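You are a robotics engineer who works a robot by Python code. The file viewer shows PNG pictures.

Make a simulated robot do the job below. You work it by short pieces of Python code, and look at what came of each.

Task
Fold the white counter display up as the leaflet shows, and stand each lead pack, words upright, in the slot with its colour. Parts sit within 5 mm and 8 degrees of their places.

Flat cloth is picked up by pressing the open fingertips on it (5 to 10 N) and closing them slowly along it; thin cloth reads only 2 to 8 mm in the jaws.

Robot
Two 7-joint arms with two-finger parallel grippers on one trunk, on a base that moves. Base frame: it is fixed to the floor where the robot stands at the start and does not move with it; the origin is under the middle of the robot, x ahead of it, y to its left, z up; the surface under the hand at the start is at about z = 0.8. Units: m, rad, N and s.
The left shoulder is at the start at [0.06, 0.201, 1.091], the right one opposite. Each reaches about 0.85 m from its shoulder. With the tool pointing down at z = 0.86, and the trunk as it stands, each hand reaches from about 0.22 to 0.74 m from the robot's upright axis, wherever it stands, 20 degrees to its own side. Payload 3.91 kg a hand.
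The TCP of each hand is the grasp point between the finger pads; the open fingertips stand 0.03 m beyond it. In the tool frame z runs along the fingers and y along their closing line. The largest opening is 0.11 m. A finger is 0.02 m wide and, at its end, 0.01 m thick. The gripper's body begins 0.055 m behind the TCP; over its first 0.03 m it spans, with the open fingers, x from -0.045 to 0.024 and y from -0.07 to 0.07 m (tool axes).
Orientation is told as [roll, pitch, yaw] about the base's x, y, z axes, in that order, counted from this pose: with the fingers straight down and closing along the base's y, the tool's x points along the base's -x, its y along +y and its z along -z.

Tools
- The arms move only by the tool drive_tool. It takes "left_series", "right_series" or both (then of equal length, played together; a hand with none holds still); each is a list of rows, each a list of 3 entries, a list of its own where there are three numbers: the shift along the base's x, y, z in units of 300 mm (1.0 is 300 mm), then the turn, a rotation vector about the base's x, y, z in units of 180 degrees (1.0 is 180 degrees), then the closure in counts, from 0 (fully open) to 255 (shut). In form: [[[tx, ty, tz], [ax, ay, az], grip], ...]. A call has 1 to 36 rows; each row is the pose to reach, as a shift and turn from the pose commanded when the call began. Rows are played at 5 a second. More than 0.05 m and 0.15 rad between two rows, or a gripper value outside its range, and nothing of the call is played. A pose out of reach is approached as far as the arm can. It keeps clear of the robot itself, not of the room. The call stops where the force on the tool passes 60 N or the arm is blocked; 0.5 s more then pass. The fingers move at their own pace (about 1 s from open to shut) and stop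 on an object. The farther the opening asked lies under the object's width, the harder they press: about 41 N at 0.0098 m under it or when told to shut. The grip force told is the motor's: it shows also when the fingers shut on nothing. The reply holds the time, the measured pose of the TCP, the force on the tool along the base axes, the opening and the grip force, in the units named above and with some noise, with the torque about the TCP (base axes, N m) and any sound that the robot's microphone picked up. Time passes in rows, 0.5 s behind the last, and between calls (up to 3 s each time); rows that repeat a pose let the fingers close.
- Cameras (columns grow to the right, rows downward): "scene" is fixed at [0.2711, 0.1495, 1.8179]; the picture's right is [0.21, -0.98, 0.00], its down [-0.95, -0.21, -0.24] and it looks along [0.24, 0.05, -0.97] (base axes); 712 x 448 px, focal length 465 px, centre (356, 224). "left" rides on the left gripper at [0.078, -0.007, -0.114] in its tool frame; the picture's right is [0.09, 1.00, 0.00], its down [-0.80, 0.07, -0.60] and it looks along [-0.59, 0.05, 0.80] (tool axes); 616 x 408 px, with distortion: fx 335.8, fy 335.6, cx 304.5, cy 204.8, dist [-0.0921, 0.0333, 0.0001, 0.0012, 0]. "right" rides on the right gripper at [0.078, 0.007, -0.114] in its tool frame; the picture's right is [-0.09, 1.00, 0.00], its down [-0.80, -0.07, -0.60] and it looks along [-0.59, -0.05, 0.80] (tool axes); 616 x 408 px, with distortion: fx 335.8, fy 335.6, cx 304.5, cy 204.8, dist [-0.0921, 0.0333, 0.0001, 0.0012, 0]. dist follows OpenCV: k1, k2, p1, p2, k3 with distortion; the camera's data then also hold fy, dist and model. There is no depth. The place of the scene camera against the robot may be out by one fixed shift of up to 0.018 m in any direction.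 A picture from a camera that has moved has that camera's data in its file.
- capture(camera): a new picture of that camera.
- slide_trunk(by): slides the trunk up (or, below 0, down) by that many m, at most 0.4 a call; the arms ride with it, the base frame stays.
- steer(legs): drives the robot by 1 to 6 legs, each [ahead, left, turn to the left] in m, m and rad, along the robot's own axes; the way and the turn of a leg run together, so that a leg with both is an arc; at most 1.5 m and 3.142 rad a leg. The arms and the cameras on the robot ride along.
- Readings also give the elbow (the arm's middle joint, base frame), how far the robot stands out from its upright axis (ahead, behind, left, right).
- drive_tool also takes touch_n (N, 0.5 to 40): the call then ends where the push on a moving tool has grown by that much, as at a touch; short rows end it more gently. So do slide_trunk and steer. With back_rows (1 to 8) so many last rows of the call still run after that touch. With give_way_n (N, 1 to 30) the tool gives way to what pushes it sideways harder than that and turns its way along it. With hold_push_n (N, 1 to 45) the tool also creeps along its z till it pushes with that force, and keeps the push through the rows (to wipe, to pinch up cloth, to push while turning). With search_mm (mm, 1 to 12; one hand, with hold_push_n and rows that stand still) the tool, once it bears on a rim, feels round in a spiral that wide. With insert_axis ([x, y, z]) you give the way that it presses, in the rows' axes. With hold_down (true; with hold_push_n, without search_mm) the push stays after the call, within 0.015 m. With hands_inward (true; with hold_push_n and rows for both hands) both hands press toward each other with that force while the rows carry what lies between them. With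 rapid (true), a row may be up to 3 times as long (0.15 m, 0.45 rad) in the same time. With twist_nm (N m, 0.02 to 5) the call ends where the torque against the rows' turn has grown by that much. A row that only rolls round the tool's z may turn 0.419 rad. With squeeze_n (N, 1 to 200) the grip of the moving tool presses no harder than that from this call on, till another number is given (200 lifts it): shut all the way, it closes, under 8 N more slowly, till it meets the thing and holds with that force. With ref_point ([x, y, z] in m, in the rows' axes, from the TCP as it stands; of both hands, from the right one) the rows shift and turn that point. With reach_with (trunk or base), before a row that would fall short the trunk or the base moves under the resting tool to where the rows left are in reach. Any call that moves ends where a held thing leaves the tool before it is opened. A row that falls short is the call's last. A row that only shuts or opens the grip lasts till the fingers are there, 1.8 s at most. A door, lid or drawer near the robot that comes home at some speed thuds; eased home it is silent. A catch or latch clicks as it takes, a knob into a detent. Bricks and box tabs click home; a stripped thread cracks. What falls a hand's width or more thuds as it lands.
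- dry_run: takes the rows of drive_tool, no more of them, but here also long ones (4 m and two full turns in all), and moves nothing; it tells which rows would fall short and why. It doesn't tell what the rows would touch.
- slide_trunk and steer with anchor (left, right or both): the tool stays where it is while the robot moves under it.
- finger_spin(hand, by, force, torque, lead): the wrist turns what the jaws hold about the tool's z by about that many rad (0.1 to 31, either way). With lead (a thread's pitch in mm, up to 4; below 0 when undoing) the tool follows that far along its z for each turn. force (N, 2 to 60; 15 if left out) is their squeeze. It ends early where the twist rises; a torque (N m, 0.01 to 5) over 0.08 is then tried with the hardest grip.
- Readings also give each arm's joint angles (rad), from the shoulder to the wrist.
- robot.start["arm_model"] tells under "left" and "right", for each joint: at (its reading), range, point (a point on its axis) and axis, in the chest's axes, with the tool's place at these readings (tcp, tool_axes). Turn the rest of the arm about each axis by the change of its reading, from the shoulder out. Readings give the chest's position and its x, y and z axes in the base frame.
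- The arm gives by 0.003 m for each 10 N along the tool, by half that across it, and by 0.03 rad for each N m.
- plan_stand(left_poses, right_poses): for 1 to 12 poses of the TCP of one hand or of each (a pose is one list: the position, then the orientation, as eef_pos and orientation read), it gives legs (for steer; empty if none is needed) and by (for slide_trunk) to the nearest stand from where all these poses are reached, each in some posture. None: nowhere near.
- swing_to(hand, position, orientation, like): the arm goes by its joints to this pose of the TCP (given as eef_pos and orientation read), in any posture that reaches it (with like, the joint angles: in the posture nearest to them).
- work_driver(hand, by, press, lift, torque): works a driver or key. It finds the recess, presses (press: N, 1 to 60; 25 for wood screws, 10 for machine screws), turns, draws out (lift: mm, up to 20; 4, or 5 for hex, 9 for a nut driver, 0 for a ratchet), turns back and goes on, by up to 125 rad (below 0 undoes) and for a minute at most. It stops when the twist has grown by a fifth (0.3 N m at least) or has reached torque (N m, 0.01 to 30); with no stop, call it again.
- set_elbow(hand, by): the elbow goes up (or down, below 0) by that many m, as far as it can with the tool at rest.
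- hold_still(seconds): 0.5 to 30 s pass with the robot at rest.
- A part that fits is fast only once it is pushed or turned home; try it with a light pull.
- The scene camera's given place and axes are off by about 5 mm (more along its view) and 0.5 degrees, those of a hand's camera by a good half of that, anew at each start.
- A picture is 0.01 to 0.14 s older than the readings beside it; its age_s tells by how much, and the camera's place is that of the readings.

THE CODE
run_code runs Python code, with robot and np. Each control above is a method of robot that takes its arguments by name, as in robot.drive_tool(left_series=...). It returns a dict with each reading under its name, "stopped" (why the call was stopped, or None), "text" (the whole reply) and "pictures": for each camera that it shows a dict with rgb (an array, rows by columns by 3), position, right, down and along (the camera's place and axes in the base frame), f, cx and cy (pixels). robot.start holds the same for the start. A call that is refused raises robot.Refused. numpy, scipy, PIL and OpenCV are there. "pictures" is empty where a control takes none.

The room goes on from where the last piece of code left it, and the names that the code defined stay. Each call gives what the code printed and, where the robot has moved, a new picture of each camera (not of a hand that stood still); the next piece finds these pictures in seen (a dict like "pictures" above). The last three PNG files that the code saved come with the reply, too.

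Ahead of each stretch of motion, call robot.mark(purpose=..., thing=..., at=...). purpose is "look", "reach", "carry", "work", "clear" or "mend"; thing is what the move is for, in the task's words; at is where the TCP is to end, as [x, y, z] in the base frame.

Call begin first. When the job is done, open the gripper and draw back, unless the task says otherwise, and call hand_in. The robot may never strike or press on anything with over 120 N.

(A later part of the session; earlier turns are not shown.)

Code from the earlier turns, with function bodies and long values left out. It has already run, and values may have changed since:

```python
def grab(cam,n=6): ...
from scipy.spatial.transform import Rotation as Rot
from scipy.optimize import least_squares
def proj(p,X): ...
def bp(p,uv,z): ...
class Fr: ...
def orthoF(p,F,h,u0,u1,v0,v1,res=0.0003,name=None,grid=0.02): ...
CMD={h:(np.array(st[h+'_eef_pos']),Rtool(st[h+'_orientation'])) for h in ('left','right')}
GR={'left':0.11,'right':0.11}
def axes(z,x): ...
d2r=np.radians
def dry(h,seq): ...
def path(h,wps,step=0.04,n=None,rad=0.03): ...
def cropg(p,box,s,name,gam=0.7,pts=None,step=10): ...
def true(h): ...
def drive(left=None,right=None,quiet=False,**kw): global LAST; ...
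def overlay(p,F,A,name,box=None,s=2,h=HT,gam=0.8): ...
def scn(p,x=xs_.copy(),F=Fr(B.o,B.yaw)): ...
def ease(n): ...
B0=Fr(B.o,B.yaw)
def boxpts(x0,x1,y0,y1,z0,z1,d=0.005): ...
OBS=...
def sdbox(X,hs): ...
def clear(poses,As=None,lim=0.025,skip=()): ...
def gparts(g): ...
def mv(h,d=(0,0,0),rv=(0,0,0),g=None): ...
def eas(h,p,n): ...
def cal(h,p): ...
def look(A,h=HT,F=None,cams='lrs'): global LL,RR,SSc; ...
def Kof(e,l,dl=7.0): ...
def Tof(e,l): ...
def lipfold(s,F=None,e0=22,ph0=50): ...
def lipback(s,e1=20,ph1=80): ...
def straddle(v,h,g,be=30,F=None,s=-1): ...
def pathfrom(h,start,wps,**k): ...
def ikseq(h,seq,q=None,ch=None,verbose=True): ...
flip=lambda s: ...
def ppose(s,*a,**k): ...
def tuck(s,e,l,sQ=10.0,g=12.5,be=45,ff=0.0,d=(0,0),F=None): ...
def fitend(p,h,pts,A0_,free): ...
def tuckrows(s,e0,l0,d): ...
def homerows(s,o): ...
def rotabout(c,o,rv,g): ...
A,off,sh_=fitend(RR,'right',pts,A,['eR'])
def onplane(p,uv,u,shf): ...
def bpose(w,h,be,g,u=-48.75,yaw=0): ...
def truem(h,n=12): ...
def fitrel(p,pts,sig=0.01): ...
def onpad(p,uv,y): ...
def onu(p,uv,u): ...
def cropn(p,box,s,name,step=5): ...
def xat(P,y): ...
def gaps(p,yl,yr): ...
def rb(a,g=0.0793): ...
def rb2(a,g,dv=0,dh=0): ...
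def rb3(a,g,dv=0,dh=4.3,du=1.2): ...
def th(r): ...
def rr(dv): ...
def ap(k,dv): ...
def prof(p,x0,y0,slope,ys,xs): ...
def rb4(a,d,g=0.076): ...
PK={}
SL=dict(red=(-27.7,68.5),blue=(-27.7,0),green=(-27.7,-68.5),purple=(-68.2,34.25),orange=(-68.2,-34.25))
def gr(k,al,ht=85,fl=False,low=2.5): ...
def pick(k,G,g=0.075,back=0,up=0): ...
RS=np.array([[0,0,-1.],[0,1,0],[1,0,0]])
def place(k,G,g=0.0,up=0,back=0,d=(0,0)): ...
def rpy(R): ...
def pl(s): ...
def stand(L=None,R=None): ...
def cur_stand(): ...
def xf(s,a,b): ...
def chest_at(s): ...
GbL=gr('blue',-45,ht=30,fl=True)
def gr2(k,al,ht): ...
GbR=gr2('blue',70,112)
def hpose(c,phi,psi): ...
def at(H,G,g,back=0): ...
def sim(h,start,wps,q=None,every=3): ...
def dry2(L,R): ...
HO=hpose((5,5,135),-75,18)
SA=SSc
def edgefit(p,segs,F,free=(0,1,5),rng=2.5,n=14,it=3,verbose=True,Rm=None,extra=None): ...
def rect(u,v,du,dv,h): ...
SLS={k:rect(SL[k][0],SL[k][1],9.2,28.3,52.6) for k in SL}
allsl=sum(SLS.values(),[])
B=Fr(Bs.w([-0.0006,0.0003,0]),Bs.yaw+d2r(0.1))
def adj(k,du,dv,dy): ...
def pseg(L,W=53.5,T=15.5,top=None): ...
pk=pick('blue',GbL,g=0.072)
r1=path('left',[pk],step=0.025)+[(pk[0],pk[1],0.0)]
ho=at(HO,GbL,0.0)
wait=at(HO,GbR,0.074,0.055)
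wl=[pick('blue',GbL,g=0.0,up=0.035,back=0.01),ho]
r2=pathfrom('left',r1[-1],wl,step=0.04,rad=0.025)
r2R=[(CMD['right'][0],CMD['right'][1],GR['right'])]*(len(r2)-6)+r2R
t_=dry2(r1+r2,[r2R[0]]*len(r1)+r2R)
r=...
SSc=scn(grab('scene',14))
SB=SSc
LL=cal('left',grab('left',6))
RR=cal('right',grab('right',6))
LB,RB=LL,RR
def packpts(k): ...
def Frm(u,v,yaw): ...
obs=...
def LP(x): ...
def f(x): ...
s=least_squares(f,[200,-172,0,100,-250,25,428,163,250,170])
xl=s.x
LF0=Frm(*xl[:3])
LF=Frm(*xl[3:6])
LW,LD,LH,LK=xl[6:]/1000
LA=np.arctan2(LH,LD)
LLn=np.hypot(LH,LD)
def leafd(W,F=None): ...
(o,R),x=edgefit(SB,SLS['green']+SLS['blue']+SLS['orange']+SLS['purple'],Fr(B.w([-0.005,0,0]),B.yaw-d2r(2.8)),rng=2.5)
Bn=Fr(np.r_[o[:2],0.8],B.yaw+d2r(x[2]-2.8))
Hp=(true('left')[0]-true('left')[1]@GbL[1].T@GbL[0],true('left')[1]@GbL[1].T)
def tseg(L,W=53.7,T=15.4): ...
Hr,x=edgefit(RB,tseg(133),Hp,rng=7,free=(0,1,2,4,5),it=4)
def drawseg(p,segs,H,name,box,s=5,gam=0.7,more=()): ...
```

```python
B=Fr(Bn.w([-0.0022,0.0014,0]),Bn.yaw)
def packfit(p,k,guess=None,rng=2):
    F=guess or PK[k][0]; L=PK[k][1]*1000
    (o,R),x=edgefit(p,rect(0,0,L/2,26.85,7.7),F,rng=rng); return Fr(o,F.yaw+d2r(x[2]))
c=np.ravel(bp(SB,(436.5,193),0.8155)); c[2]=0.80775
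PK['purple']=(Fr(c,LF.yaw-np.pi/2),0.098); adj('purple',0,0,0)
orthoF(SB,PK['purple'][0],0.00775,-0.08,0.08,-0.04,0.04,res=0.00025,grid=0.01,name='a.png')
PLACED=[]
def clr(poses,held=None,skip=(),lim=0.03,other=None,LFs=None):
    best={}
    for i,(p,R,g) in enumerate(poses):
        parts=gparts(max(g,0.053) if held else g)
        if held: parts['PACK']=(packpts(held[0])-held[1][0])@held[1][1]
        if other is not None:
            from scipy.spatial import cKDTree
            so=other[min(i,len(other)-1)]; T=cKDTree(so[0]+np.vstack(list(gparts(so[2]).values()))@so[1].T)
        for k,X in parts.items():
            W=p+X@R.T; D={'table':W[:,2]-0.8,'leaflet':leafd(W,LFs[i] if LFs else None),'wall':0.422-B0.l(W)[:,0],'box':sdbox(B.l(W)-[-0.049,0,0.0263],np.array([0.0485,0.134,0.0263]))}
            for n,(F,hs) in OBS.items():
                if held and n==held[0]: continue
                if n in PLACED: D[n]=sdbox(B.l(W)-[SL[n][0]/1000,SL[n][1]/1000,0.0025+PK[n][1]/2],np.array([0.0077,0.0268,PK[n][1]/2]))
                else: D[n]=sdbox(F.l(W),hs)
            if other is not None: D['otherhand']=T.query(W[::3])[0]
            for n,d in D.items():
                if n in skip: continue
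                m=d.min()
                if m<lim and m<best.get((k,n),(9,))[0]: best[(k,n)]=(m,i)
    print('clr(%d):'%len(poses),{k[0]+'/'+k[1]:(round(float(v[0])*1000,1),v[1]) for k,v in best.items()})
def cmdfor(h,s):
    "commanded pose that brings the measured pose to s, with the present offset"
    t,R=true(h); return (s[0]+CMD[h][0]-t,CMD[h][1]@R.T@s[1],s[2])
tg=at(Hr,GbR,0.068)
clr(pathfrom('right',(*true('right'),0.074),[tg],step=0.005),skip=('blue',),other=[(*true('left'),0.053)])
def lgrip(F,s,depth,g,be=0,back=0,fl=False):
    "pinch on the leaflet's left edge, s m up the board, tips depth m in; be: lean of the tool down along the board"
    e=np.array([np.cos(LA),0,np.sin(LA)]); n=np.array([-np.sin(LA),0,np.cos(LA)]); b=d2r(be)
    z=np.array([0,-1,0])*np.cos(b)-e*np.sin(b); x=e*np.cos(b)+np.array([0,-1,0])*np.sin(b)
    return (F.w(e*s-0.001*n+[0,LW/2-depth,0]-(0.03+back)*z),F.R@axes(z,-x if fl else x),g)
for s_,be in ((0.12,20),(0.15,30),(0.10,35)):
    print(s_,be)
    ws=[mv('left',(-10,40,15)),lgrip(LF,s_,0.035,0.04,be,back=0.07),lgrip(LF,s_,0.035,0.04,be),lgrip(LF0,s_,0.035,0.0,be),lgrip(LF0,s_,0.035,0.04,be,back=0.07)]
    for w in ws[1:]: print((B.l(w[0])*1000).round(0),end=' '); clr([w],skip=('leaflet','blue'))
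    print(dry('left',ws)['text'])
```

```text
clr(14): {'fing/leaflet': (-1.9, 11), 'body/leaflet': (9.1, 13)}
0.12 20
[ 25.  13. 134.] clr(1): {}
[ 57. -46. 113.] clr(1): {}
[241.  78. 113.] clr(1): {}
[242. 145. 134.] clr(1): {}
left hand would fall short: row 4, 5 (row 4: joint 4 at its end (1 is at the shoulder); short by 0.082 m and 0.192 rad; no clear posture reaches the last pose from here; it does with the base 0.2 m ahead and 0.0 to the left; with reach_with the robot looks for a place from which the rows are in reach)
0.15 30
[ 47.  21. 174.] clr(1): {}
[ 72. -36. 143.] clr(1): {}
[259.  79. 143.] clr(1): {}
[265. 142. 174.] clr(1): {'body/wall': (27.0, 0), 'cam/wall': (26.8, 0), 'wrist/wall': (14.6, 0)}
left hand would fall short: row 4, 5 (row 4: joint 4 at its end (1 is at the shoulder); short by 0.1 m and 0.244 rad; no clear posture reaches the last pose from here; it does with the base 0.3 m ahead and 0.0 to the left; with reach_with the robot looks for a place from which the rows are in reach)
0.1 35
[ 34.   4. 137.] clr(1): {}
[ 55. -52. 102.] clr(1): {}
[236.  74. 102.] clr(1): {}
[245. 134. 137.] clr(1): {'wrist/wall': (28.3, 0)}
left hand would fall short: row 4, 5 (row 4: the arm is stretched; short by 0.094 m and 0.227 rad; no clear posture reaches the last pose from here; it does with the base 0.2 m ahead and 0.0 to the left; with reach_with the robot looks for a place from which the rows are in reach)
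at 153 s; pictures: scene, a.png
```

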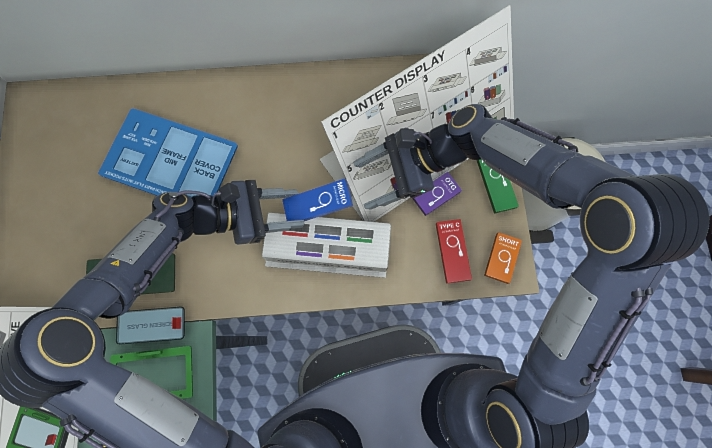

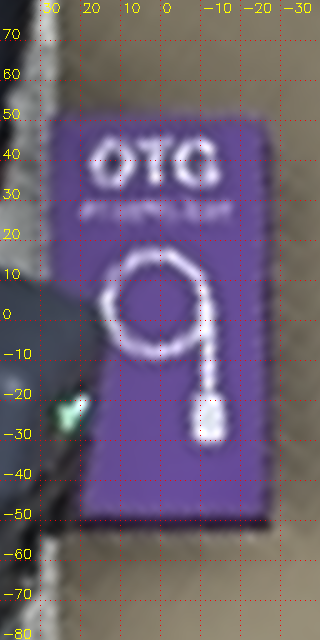

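```python
adj('purple',1.3,0.3,0.3)
shv=B.R@np.array([-0.035,0,0.012])
def shifted(s,d,g=None): return (s[0]+d,s[1],s[2] if g is None else g)
tl=(*true('left'),0.0); tr=(*true('right'),0.074)
tgR=shifted(tg,shv); tgL=shifted(tl,shv)
hR=pathfrom('right',tr,[tgR],n=14); hL=pathfrom('left',tl,[tgL],n=14)
clr(hR,skip=('blue',),other=[shifted(s,0,0.053) for s in hL]); clr(hL,held=('blue',GbL))
s_,be_=0.105,22
offL=(tgL[0]-0.04*tgL[1][:,2],tgL[1],0.07)
preL=lgrip(LF,s_,0.035,0.04,be_,back=0.075); grL=lgrip(LF,s_,0.035,0.036,be_)
waitR=place('blue',GbR,up=0.075,d=(-65,-125))
N=28
mR=[shifted(tgR,0,0.)]*6+pathfrom('right',shifted(tgR,0,0.),[waitR],n=N-6)
mL=pathfrom('left',shifted(tgL,0,0.07),[offL],n=8)+[offL]*4+pathfrom('left',offL,[preL],n=N-12)
clr(mR,held=('blue',GbR),other=mL); clr(mL,skip=('blue',))
clr(pathfrom('left',preL,[grL],n=10),skip=('blue',),other=[waitR])
print([(B.l(s[0])*1000).round(0) for s in (tgL,offL,preL,grL,tgR,waitR)])
def lerpF(a,b,k): return Frm(*(np.array(a)+k*(np.array(b)-np.array(a))))
F1=(148,-179,14)
Fs=[lerpF(xl[3:6],F1,k) for k in ease(10)]
dL=[lgrip(F,s_,0.035,0.0,be_) for F in Fs]
clr(dL,skip=('blue','leaflet'))
def yawtip(s,deg,g):
    tip=s[0]+0.03*s[1][:,2]; Rz=Rot.from_euler('z',d2r(deg)).as_matrix(); R=Rz@s[1]
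    n=LF0.R@np.array([-np.sin(LA),0,np.cos(LA)]); sg=np.sign(R[:,1]@n)
    # front finger's deepest pad corner lies on the board's face
    cs=[R@np.array([x,sg*g/2,0.03]) for x in (-0.009,0.009)]; c=min(cs,key=lambda c:c@n)
    return (tip+0.001*n-R@np.array([0,sg*g/2,0.03])-n*((c-R@np.array([0,sg*g/2,0.03]))@n),R,g)
endL=yawtip(lgrip(LF0,s_,0.035,0,be_),38,0.045)
pL=pathfrom('left',dL[-1],[endL],n=8)
clr([endL],LFs=[LF0],skip=('blue',))
allL=[tgL,offL,preL,grL]+dL+pL
print(dry2([cmdfor('left',s) for s in allL],[tgR,tgR,waitR]))
for q in ikseq('left',allL,verbose=False)[::2]: print(q.round(2))
for F in Fs[::3]:
    W=F.w(boxpts(0,LK,-LW/2,LW/2,0,0.003,0.004)); print((B0.l(W)[:,0].max()*1000).round(0),{n:round(sdbox(OBS[n][0].l(W),OBS[n][1]).min()*1000,1) for n in('green','purple')},round(sdbox(B.l(W)-[-0.049,0,0.0263],np.array([0.0485,0.134,0.0263])).min()*1000,1))
```

```text
clr(14): {'fing/leaflet': (13.5, 0)}
clr(14): {'PACK/leaflet': (13.2, 0)}
clr(28): {'PACK/otherhand': (7.4, 0), 'PACK/box': (15.1, 22)}
clr(28): {}
clr(10): {'fing/leaflet': (15.0, 9), 'body/box': (25.2, 9)}
[array([-47.,  80., 149.]), array([-58., 114., 167.]), array([ 19.,  12., 125.]), array([ 52., -50., 101.]), array([ -7., -42., 173.]), array([ -99., -125.,  215.])]
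clr(10): {'body/box': (28.0, 0)}
clr(1): {'fing/leaflet': (-0.2, 0)}
every row is in reach
[ 0.44  0.85  0.31  1.67 -2.53 -0.96 -2.24]
[ 0.32  1.03  0.33  1.66 -2.15 -0.75 -1.91]
[ 0.2   1.17  0.34  1.54 -2.09 -0.67 -1.93]
[ 0.15  1.19  0.24  1.39 -2.17 -0.84 -1.81]
[ 0.12  1.24  0.16  1.19 -2.24 -1.03 -1.71]
[ 0.1   1.32  0.08  0.95 -2.27 -1.21 -1.62]
[ 0.08  1.43  0.02  0.7  -2.28 -1.39 -1.53]
[ 0.07  1.46 -0.02  0.62 -2.24 -1.41 -1.51]
[ 0.07  1.49 -0.04  0.56 -2.17 -1.33 -1.46]
[ 0.06  1.53 -0.06  0.49 -2.11 -1.24 -1.4 ]
[ 0.04  1.57 -0.09  0.41 -2.05 -1.15 -1.35]
372.0 {'green': np.float64(14.5), 'purple': np.float64(6.1)} 7.3
378.0 {'green': np.float64(32.8), 'purple': np.float64(31.5)} 32.9
383.0 {'green': np.float64(48.0), 'purple': np.float64(54.3)} 61.3
385.0 {'green': np.float64(55.3), 'purple': np.float64(66.5)} 80.7
at 153 s; pictures: scene
```

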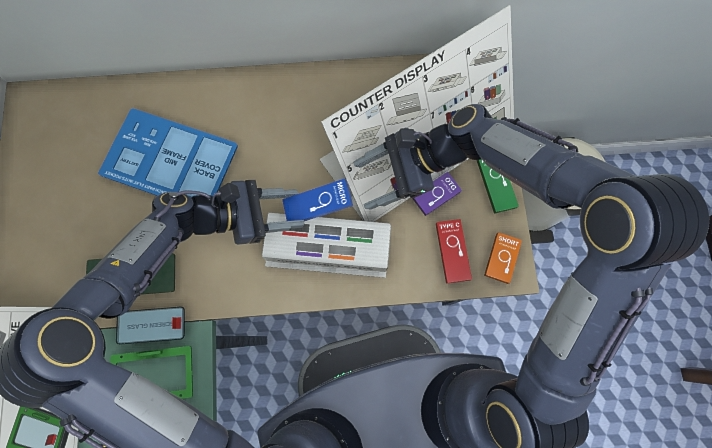

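```python
cR=cmdfor('right',tgR); cL=(CMD['left'][0]+shv,CMD['left'][1],0.0)
robot.mark(purpose='reach',thing='blue lead pack',at=list(map(float,cR[0])))
r=drive(left=path('left',[cL],n=4),right=path('right',[cR],n=5)+[(cR[0],cR[1],0.0)],squeeze_n=20)
```

```text
t 156.0 stopped: None {}
  left tcpB [-45.   77.9 149.9] err [-1.1  2.9 -0.4] rot [-0.004  0.008 -0.005] F [ 0.3 -0.8 -0.1] T [ 0.031  0.006 -0.08 ] open 0.0519 g 17.7 q [ 0.42  0.84  0.3   1.68 -2.52 -0.96 -2.24]
  right tcpB [ -4.7 -42.9 174.3] err [ 0.6  1.8 -1.8] rot [-0.    -0.002 -0.003] F [-0.3  0.  -1. ] T [-0.016 -0.049 -0.03 ] open 0.0522 g 19.3 q [0.   0.7  0.04 1.81 0.86 0.77 0.96]
at 156 s; pictures: scene, right, left
```

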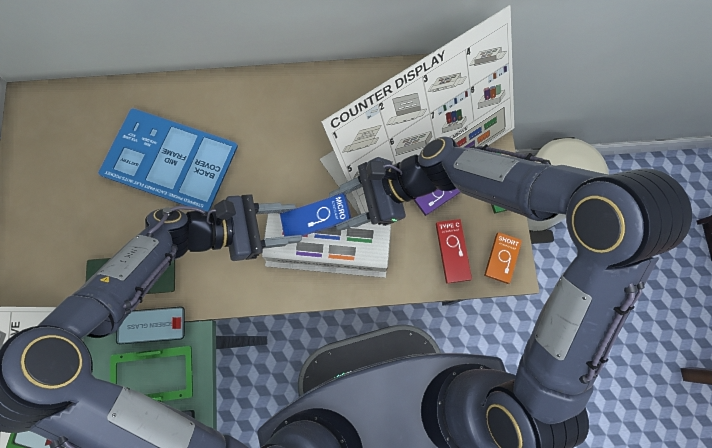

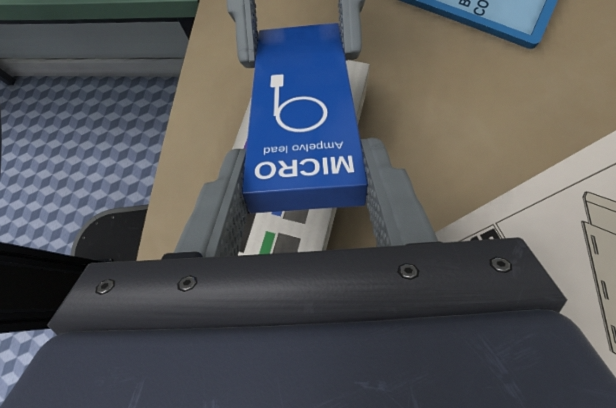

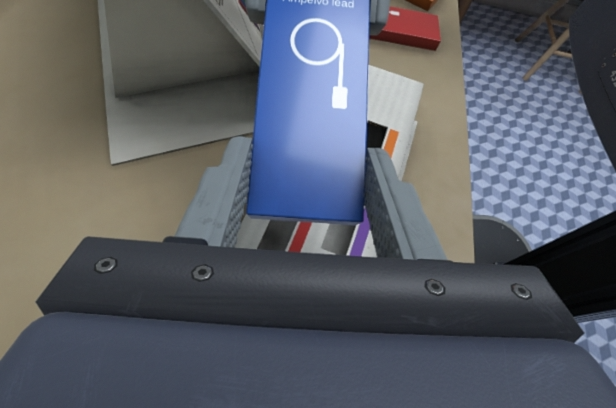

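```python
def inhand(p,segs,G,free=(0,1,2,4,5),**k):
    t,R=p['tool']; Rp=R@G[1].T; H,x=edgefit(p,segs,(t-Rp@G[0],Rp),free=free,**k)
    return (H[1].T@(t-H[0]),H[1].T@R),H
RR=cal('right',grab('right',6))
sg=tseg(133); sg=[((-25,26.85,7.7),(35,26.85,7.7)),((-25,-26.85,7.7),(35,-26.85,7.7))]+sg[2:5]
Gb2,H=inhand(RR,sg,GbR,rng=4)
cl=CMD['left']; cr=(CMD['right'][0],CMD['right'][1],0.0)
offL=(cl[0]-0.04*cl[1][:,2],cl[1],0.072)
waitR=place('blue',Gb2,up=0.078,d=(-60,-125))
mR=[cr]*4+path('right',[waitR],step=0.04)
mL=[(cl[0],cl[1],0.072)]+pathfrom('left',(cl[0],cl[1],0.072),[offL],n=4)+[offL]*1
mL+=pathfrom('left',offL,[preL],n=len(mR)-len(mL))
clr(mR,held=('blue',Gb2),other=mL,lim=0.05); clr(mR[6:],held=('blue',Gb2),other=mL[6:],lim=0.05); clr(mL,skip=('blue',))
t_=dry2(mL,mR); print(t_)
```

```text
fit [ 0.54 -0.18 -1.22  0.4  -0.19] n 70 / 70 med res 0.21
clr(19): {'fing/leaflet': (38.2, 0), 'body/leaflet': (40.8, 0), 'PACK/leaflet': (48.7, 0), 'PACK/otherhand': (7.5, 1), 'PACK/box': (16.8, 14)}
clr(13): {'PACK/otherhand': (32.4, 0), 'PACK/box': (16.8, 8)}
clr(19): {}
every row is in reach
at 156 s; pictures: scene
```

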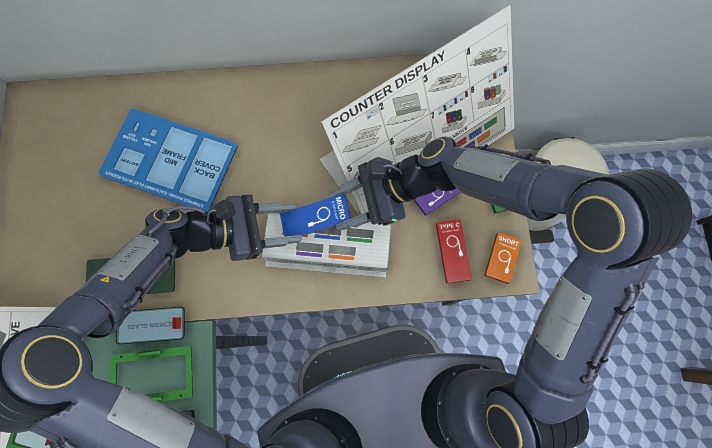

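```python
waitR=place('blue',Gb2,up=0.085,d=(-60,-125))
mR=[cr]*4+path('right',[waitR],n=15)
robot.mark(purpose='mend',thing='leaflet (put it back in its place)',at=list(map(float,grL[0])))
r=drive(left=mL,right=mR)
LL=cal('left',grab('left',6)); RR=cal('right',grab('right',6))
W2=LW*500
lsegs=[((0,W2,3),(LD*1000,W2,LH*1000)),((0,W2,2),(LK*1000,W2,2)),((0,W2,3),(0,-W2,3)),((LK*1000,W2,2),(LK*1000,-W2,2))]
drawseg(LL,lsegs,LF,'a.png',(100,0,500,260),s=4)
```

```text
t 160.9 stopped: None {}
  left tcpB [ 18.4  15.6 126.2] err [-0.4  3.4  0.8] rot [-0.003  0.002 -0.002] F [-0.4 -0.5  0. ] T [ 0.04  -0.005  0.   ] open 0.0401 g 0.1 q [ 0.33  1.02  0.33  1.67 -2.15 -0.76 -1.92]
  right tcpB [ -95.4 -122.6  224.1] err [ 0.2  2.  -0.5] rot [0.003 0.002 0.002] F [-0.3  0.  -0.7] T [-0.022 -0.018 -0.03 ] open 0.0528 g 20.0 q [-1.07  0.38 -0.44  2.17 -0.65  0.74  1.46]
at 161 s; pictures: scene, right, left, a.png
```

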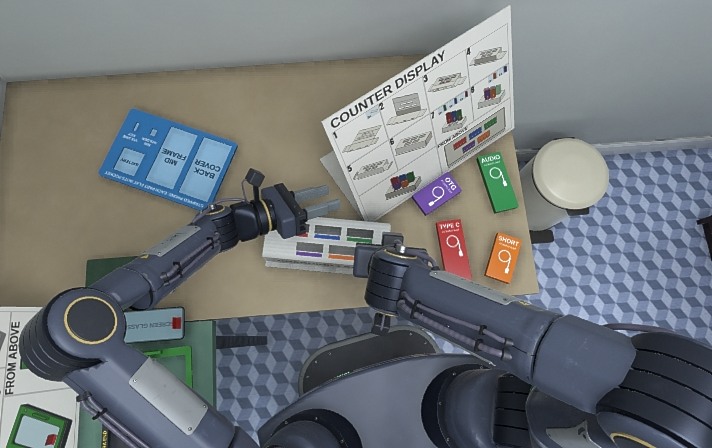

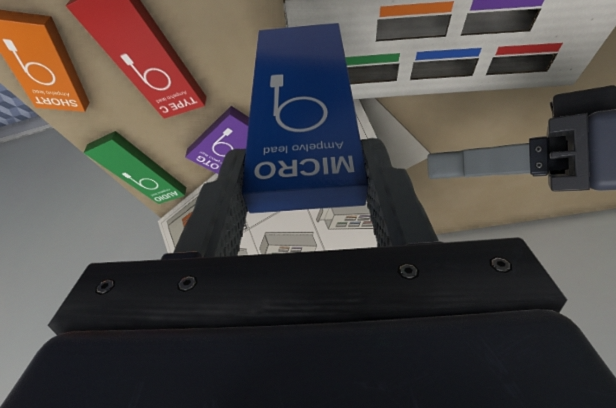

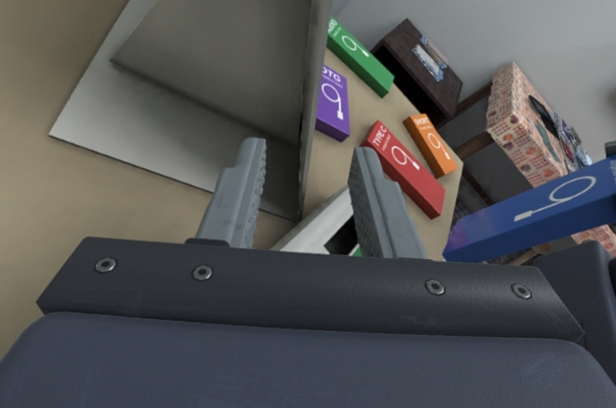

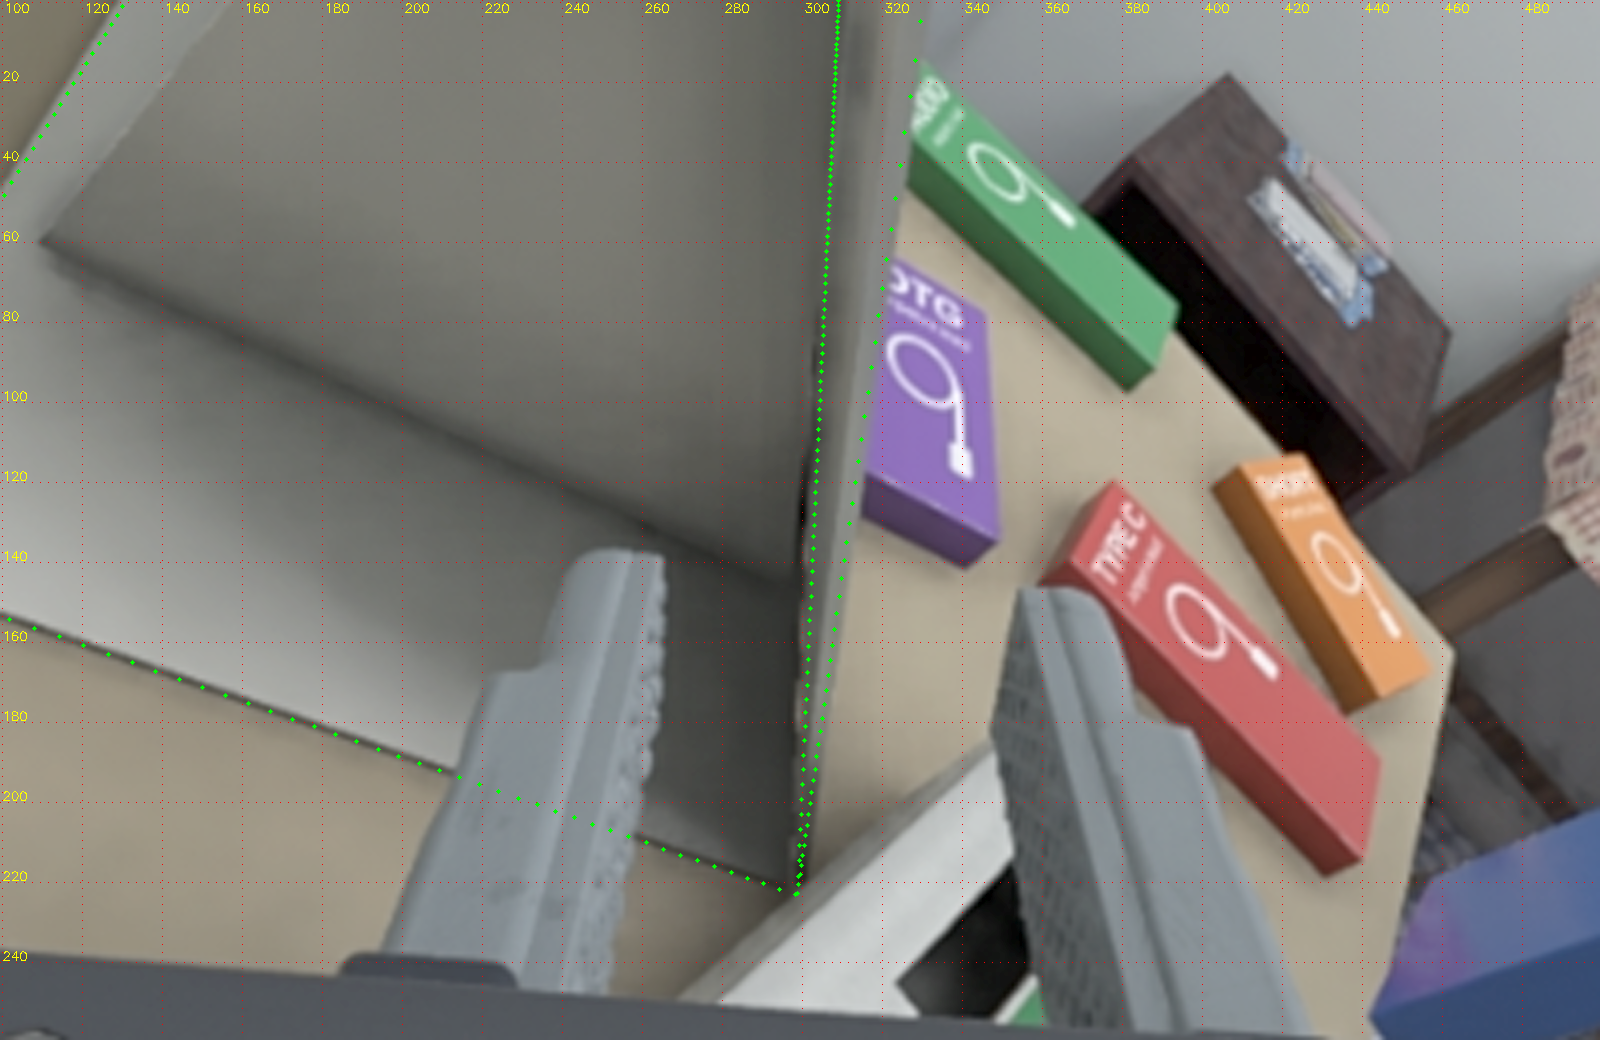

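```python
g0=(grL[0],grL[1],0.022)
r=drive(left=path('left',[g0],n=5)+[(g0[0],g0[1],0.0)],squeeze_n=25)
if 0.001<r['left_opening']<0.008 and not r['stopped'] and np.linalg.norm(r['left_contact_force'])<8:
    r=drive(left=dL)
SSc=scn(grab('scene',8))
lsegs=[((0,W2,3),(LD*1000,W2,LH*1000)),((0,-W2,3),(LD*1000,-W2,LH*1000)),((0,W2,3),(0,-W2,3)),((LD*1000,W2,LH*1000),(LD*1000,-W2,LH*1000))]
def leaffit(p,F):
    (o,R),x=edgefit(p,lsegs,F,rng=4,it=4); F=Fr(o,F.yaw+d2r(x[2]))
    print('leaflet',(B0.l(F.o)*1000).round(1),round(np.degrees(F.yaw-B0.yaw),1),'centre off',((F.w([0.08,0,0])-LF0.w([0.08,0,0]))@B0.R*1000).round(1),'turn',round(np.degrees(F.yaw-LF0.yaw),1)); return F
leaffit(SA,LF0)
LF=leaffit(SSc,Frm(*F1)); drawseg(SSc,lsegs,LF,'a.png',(240,0,540,220),s=4,gam=1)
```

```text
t 163.2 stopped: None {}
  left tcpB [ 49.3 -48.1 102.1] err [-3.1  2.   1.2] rot [-0.007  0.006 -0.   ] F [-0.7 -0.5  2.3] T [-0.175  0.05   0.22 ] open 0.0027 g 40.5 q [ 0.24  1.17  0.39  1.59 -2.09 -0.62 -1.95]
  right tcpB [ -95.4 -122.9  224.1] err [ 0.3  1.7 -0.4] rot [0.003 0.002 0.002] F [-0.1  0.4 -0.5] T [0. 0. 0.] open 0.0528 g 20.2 q [-1.07  0.38 -0.44  2.17 -0.64  0.74  1.46]
t 165.5 stopped: None {}
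  left tcpB [135.1  61.8 102.8] err [-0.6  1.7  1.9] rot [-0.005  0.008 -0.006] F [ 0.3 -2.4  6.9] T [-0.28   0.193  0.03 ] open 0.0029 g 24.9 q [ 0.13  1.44  0.14  0.65 -2.42 -1.4  -1.48]
  right tcpB [ -95.5 -122.9  224.2] err [ 0.2  1.7 -0.4] rot [0.003 0.002 0.002] F [ 0.1 -0.   0.2] T [-0.01   0.001  0.02 ] open 0.0528 g 20.3 q [-1.07  0.38 -0.44  2.17 -0.64  0.74  1.46]
fit [ 0.86  1.12 -0.13] n 55 / 56 med res 0.1
leaflet [ 195.7 -170.8    0. ] -0.9 centre off [0.9 0.9 0. ] turn -0.1
fit [-0.31 -0.3  -0.63] n 55 / 56 med res 0.11
leaflet [ 147.8 -179.4    0. ] 13.4 centre off [-49.2  12.1   0. ] turn 14.1
at 166 s; pictures: scene, left, a.png
```

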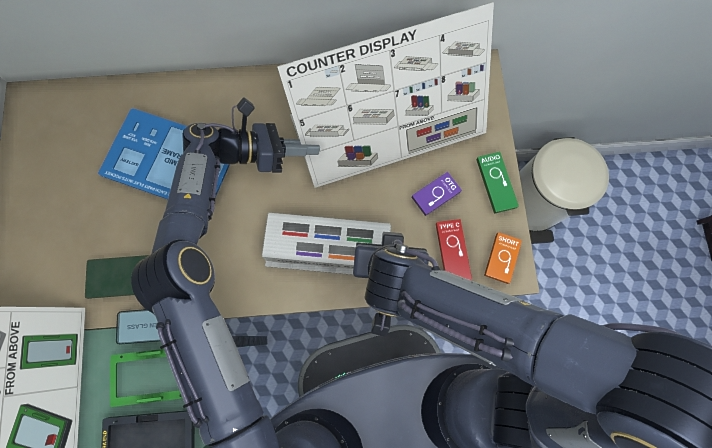

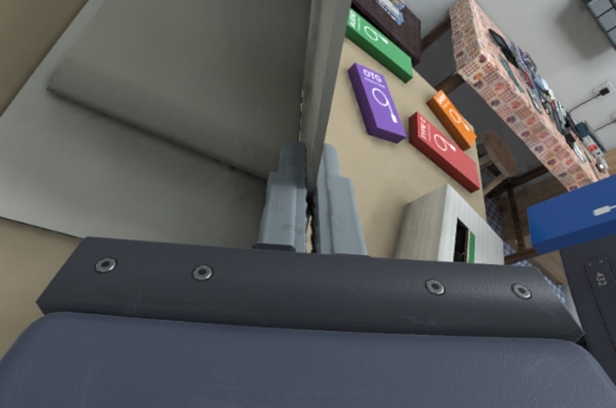

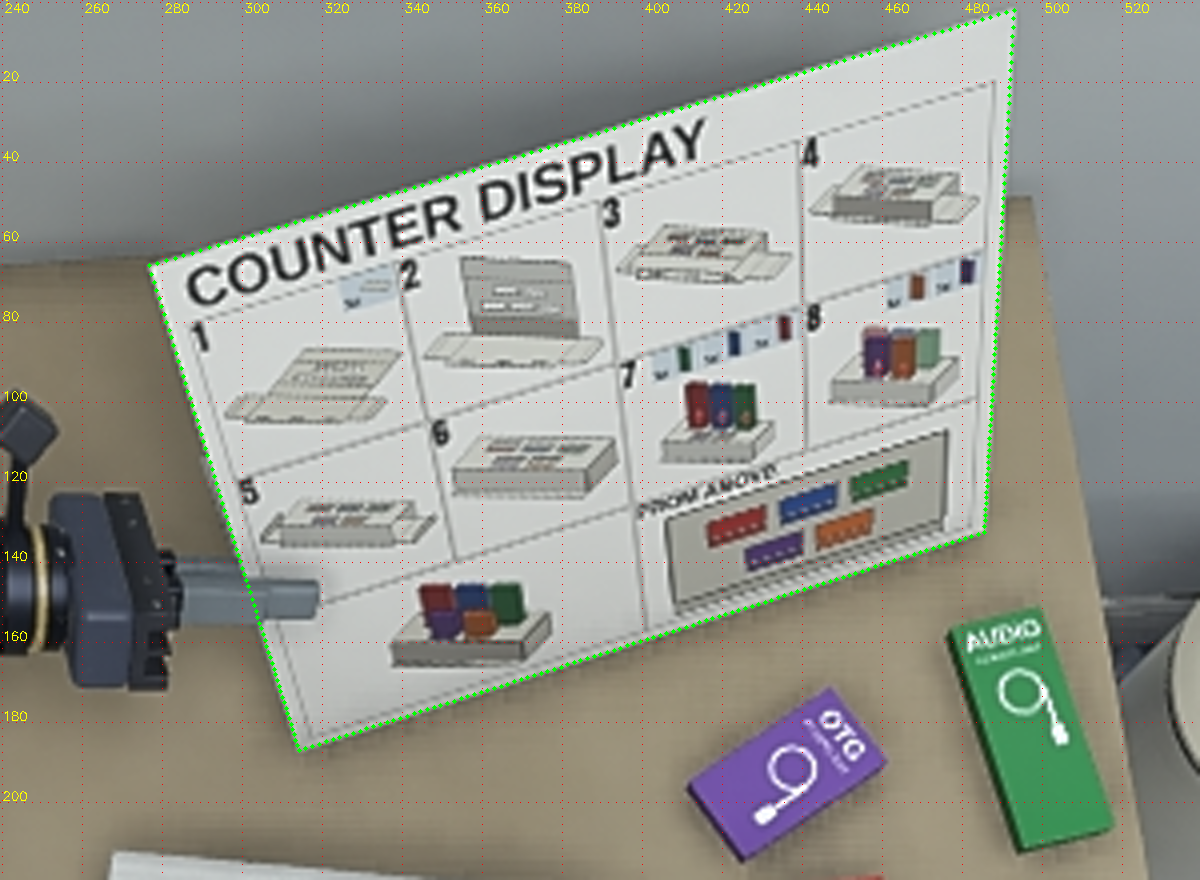

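```python
LF0=Frm(195.7,-170.8,-0.9)
endL=yawtip(lgrip(LF0,s_,0.035,0,be_),38,0.045)
cl=CMD['left']
pL=[(cl[0],cl[1],0.03)]+pathfrom('left',(cl[0],cl[1],0.045),[endL],n=9)
parkL=(B.w([0.08,0.27,0.17]),endL[1],0.06)
out=[(endL[0]-0.07*endL[1][:,2],endL[1],0.045),parkL]
clr(pathfrom('left',endL,out,step=0.008)[4:],LFs=[LF0]*99,skip=('blue',))
t_=dry('left',pL+out)['text']; print(t_)
if t_.startswith('every'):
    robot.mark(purpose='mend',thing='leaflet (put it back in its place)',at=list(map(float,endL[0])))
    r=drive(left=pL)
    SSc=scn(grab('scene',8)); LF=leaffit(SSc,LF0); drawseg(SSc,lsegs,LF0,'a.png',(240,0,540,220),s=4,gam=1)
```

```text
clr(30): {'fing/leaflet': (17.0, 0)}
every row is in reach
t 169.1 stopped: None {}
  left tcpB [227.9  89.4  89.1] err [-1.9  2.7 -1.8] rot [-0.004  0.006 -0.002] F [-1.9  1.   1.1] T [-0.053 -0.024 -0.02 ] open 0.0448 g 0.2 q [ 0.09  1.58  0.13  0.39 -2.28 -1.11 -1.3 ]
  right tcpB [ -95.3 -122.7  224. ] err [ 0.4  1.9 -0.6] rot [0.003 0.003 0.002] F [ 0.1 -0.3 -0.8] T [0.003 0.03  0.02 ] open 0.0528 g 20.4 q [-1.07  0.37 -0.44  2.17 -0.65  0.74  1.46]
fit [ 7.56 -1.63  1.01] n 34 / 56 med res 0.15
leaflet [ 203.2 -172.6    0. ] 0.1 centre off [ 7.5 -0.3  0. ] turn 1.0
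at 169 s; pictures: scene, left, a.png
```

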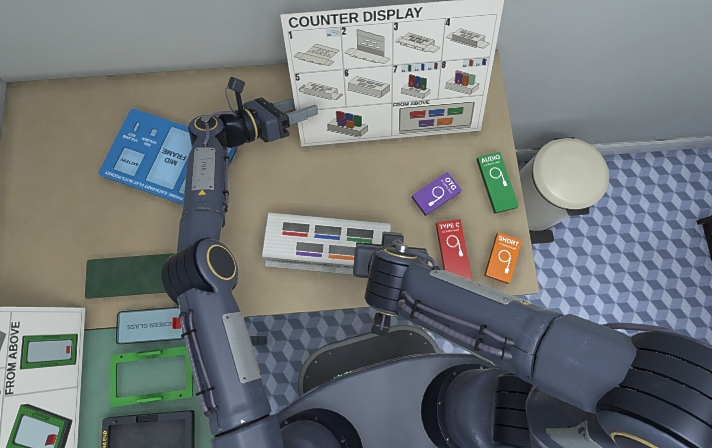

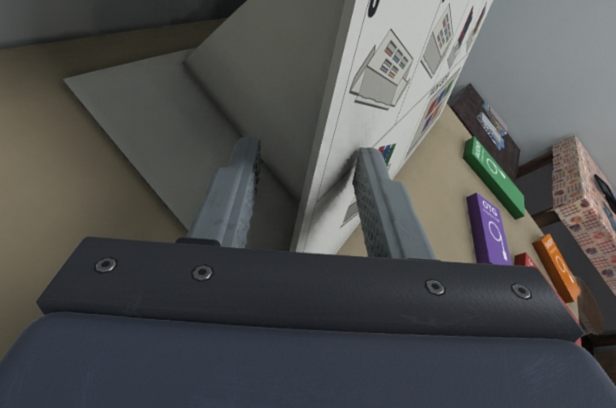

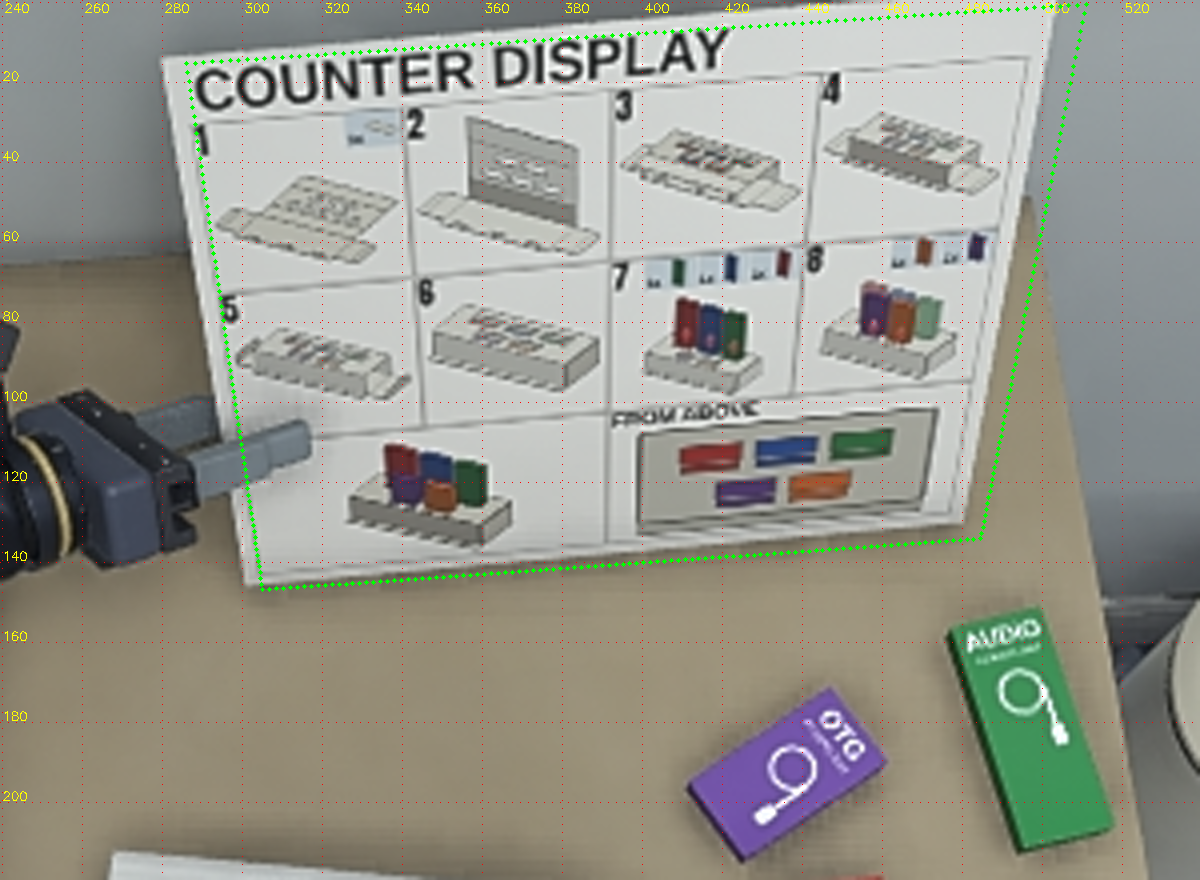

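```python
LF=leaffit(SSc,Frm(203,-161,0.1))
del OBS['blue']; OBS['blue']=(PK['blue'][0],np.array([0.001,0.001,0.001]))
pa=d2r(10); parkL=(B.w([-0.03,0.235,0.15]),B.R@axes([0,-np.cos(pa),-np.sin(pa)],[0,0,1]),0.06)
out=[(endL[0]-0.08*endL[1][:,2],endL[1],0.045),parkL]
oL=path('left',out,step=0.04,rad=0.02)
clr(path('left',out,step=0.008,rad=0.02)[3:],skip=('blue',))
RR=cal('right',grab('right',6)); Gb3,H=inhand(RR,sg,Gb2,rng=3)
hov=cmdfor('right',place('blue',Gb3,up=0.059))
oR=path('right',[hov],step=0.035); clr(oR,held=('blue',Gb3),other=oL[-1:])
t_=dry2(oL,oR); print(t_)
if t_.startswith('every'):
    robot.mark(purpose='carry',thing='blue lead pack',at=list(map(float,place('blue',Gb3)[0])))
    r=drive(left=oL,right=path('right',[hov],n=len(oL)))
    RR=cal('right',grab('right',8)); LL=cal('left',grab('left',8))
    Gb3,H=inhand(RR,sg,Gb3,rng=3)
    drawseg(RR,sg,H,'a.png',(150,0,450,130),s=5,more=((allsl,B),))
```

```text
fit [ 0.18 -0.61 -0.14] n 49 / 56 med res 0.19
leaflet [ 203.2 -161.6    0. ] -0.0 centre off [ 7.5 10.4  0. ] turn 0.9
clr(45): {'fing/leaflet': (12.5, 1)}
fit [ 0.84  0.02  0.68 -0.21  0.14] n 69 / 70 med res 0.19
clr(6): {'PACK/box': (9.4, 5)}
every row is in reach
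t 171.9 stopped: None {}
  left tcpB [-29.8 238.3 149.8] err [ 0.2  3.3 -0.2] rot [-0.002  0.002  0.002] F [-0.3 -1.2 -0.7] T [ 0.018 -0.022  0.   ] open 0.0606 g 0.0 q [ 0.48  1.27  0.2   0.7  -2.59 -1.96 -2.19]
  right tcpB [-34.6  -0.  197.1] err [ 0.5  1.6 -1.3] rot [0.002 0.    0.005] F [ 0.2 -0.4 -0.5] T [ 0.029 -0.013  0.   ] open 0.0528 g 20.7 q [-0.93  0.76 -0.34  1.72 -0.51  0.77  1.36]
fit [-0.14 -0.01 -0.1   0.26  0.03] n 64 / 70 med res 0.1
at 172 s; pictures: scene, right, left, a.png
```

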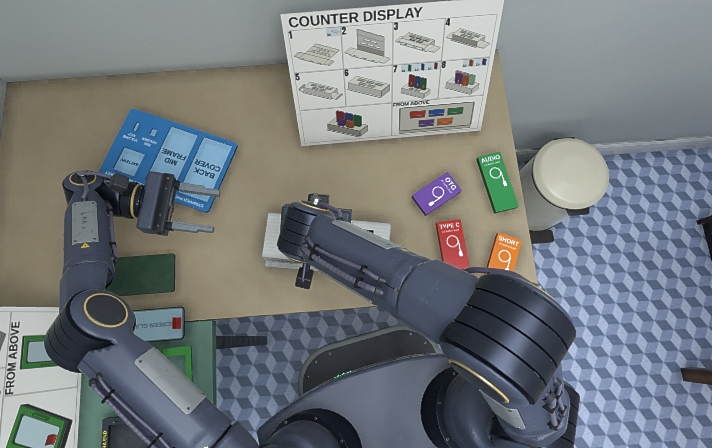

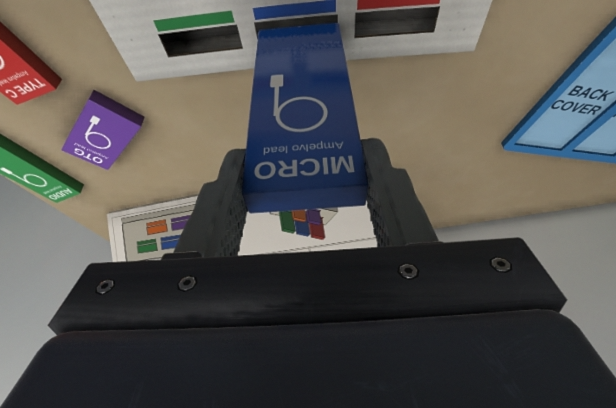

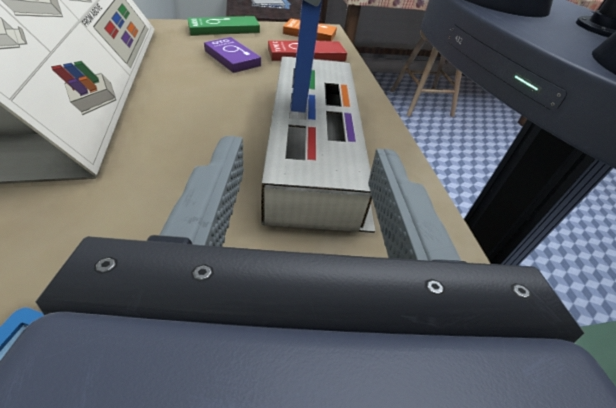

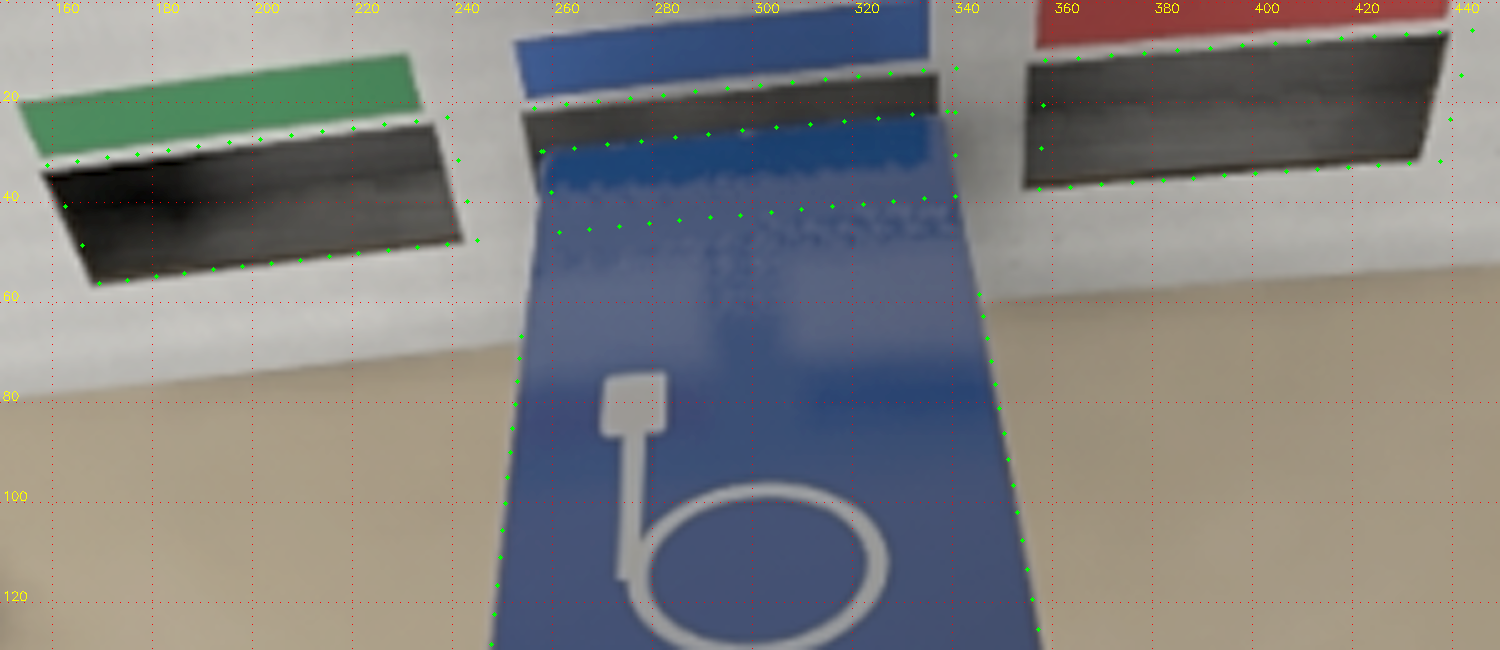

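```python
def rel(k,H,Bx):
    L=PK[k][1]; bot=H[0]-H[1][:,0]*L/2
    d=Bx[1].T@(bot-Bx[0])*1000-[SL[k][0],SL[k][1],0]
    rv=np.degrees(Rot.from_matrix(Bx[1].T@H[1]@RS.T).as_rotvec())
    print('   ',k,'foot vs slot (u,v) and height',d.round(2),'tilt about u,v,h',rv.round(2)); return d,rv
Br,x=edgefit(RR,SLS['green']+SLS['red']+SLS['blue'][3:],B,rng=4,free=(0,1,2,5))
dR,rvR=rel('blue',H,Br)
boxsegL=[((-97.5,131,52.6),(-97.5,-131,52.6)),((-0.75,131,52.6),(-0.75,-131,52.6)),((-97.5,131,52.6),(-0.75,131,52.6))]
Bl,x=edgefit(LL,SLS['red']+SLS['purple']+SLS['orange']+boxsegL[:2],B,rng=3,free=(0,1,2,5),it=4)
def sideseg(k,top): 
    a=PK[k][1]*500; return [((-a,26.85,7.7),(top,26.85,7.7)),((-a,26.85,-7.7),(top,26.85,-7.7)),((-a,26.85,-7.7),(-a,26.85,7.7))]
def via(H,B1_,B2_): Rm=B2_[1]@B1_[1].T; return (B2_[0]+Rm@(H[0]-B1_[0]),Rm@H[1])
Hl,x=edgefit(LL,sideseg('blue',30),via(H,Br,Bl),rng=3,free=(0,2,4))
dL_,rvL=rel('blue',Hl,Bl)
drawseg(LL,sideseg('blue',30),Hl,'a.png',(240,0,390,240),s=5,more=((allsl+boxsegL,Bl),))
cropg(LL,(270,80,340,165),14,'b.png')
```

```text
fit [ 1.28 -2.13 -1.85  0.19] n 126 / 126 med res 0.1
    blue foot vs slot (u,v) and height [-1.03  1.77 62.52] tilt about u,v,h [-0.1   0.13  0.01]
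fit [ 2.45 -6.23 -1.96  0.06] n 195 / 196 med res 0.1
fit [-0.87  1.23 -2.16] n 41 / 42 med res 0.11
    blue foot vs slot (u,v) and height [ 0.24  1.77 61.7 ] tilt about u,v,h [-0.1  -2.03  0.01]
at 172 s; pictures: a.png, b.png
```

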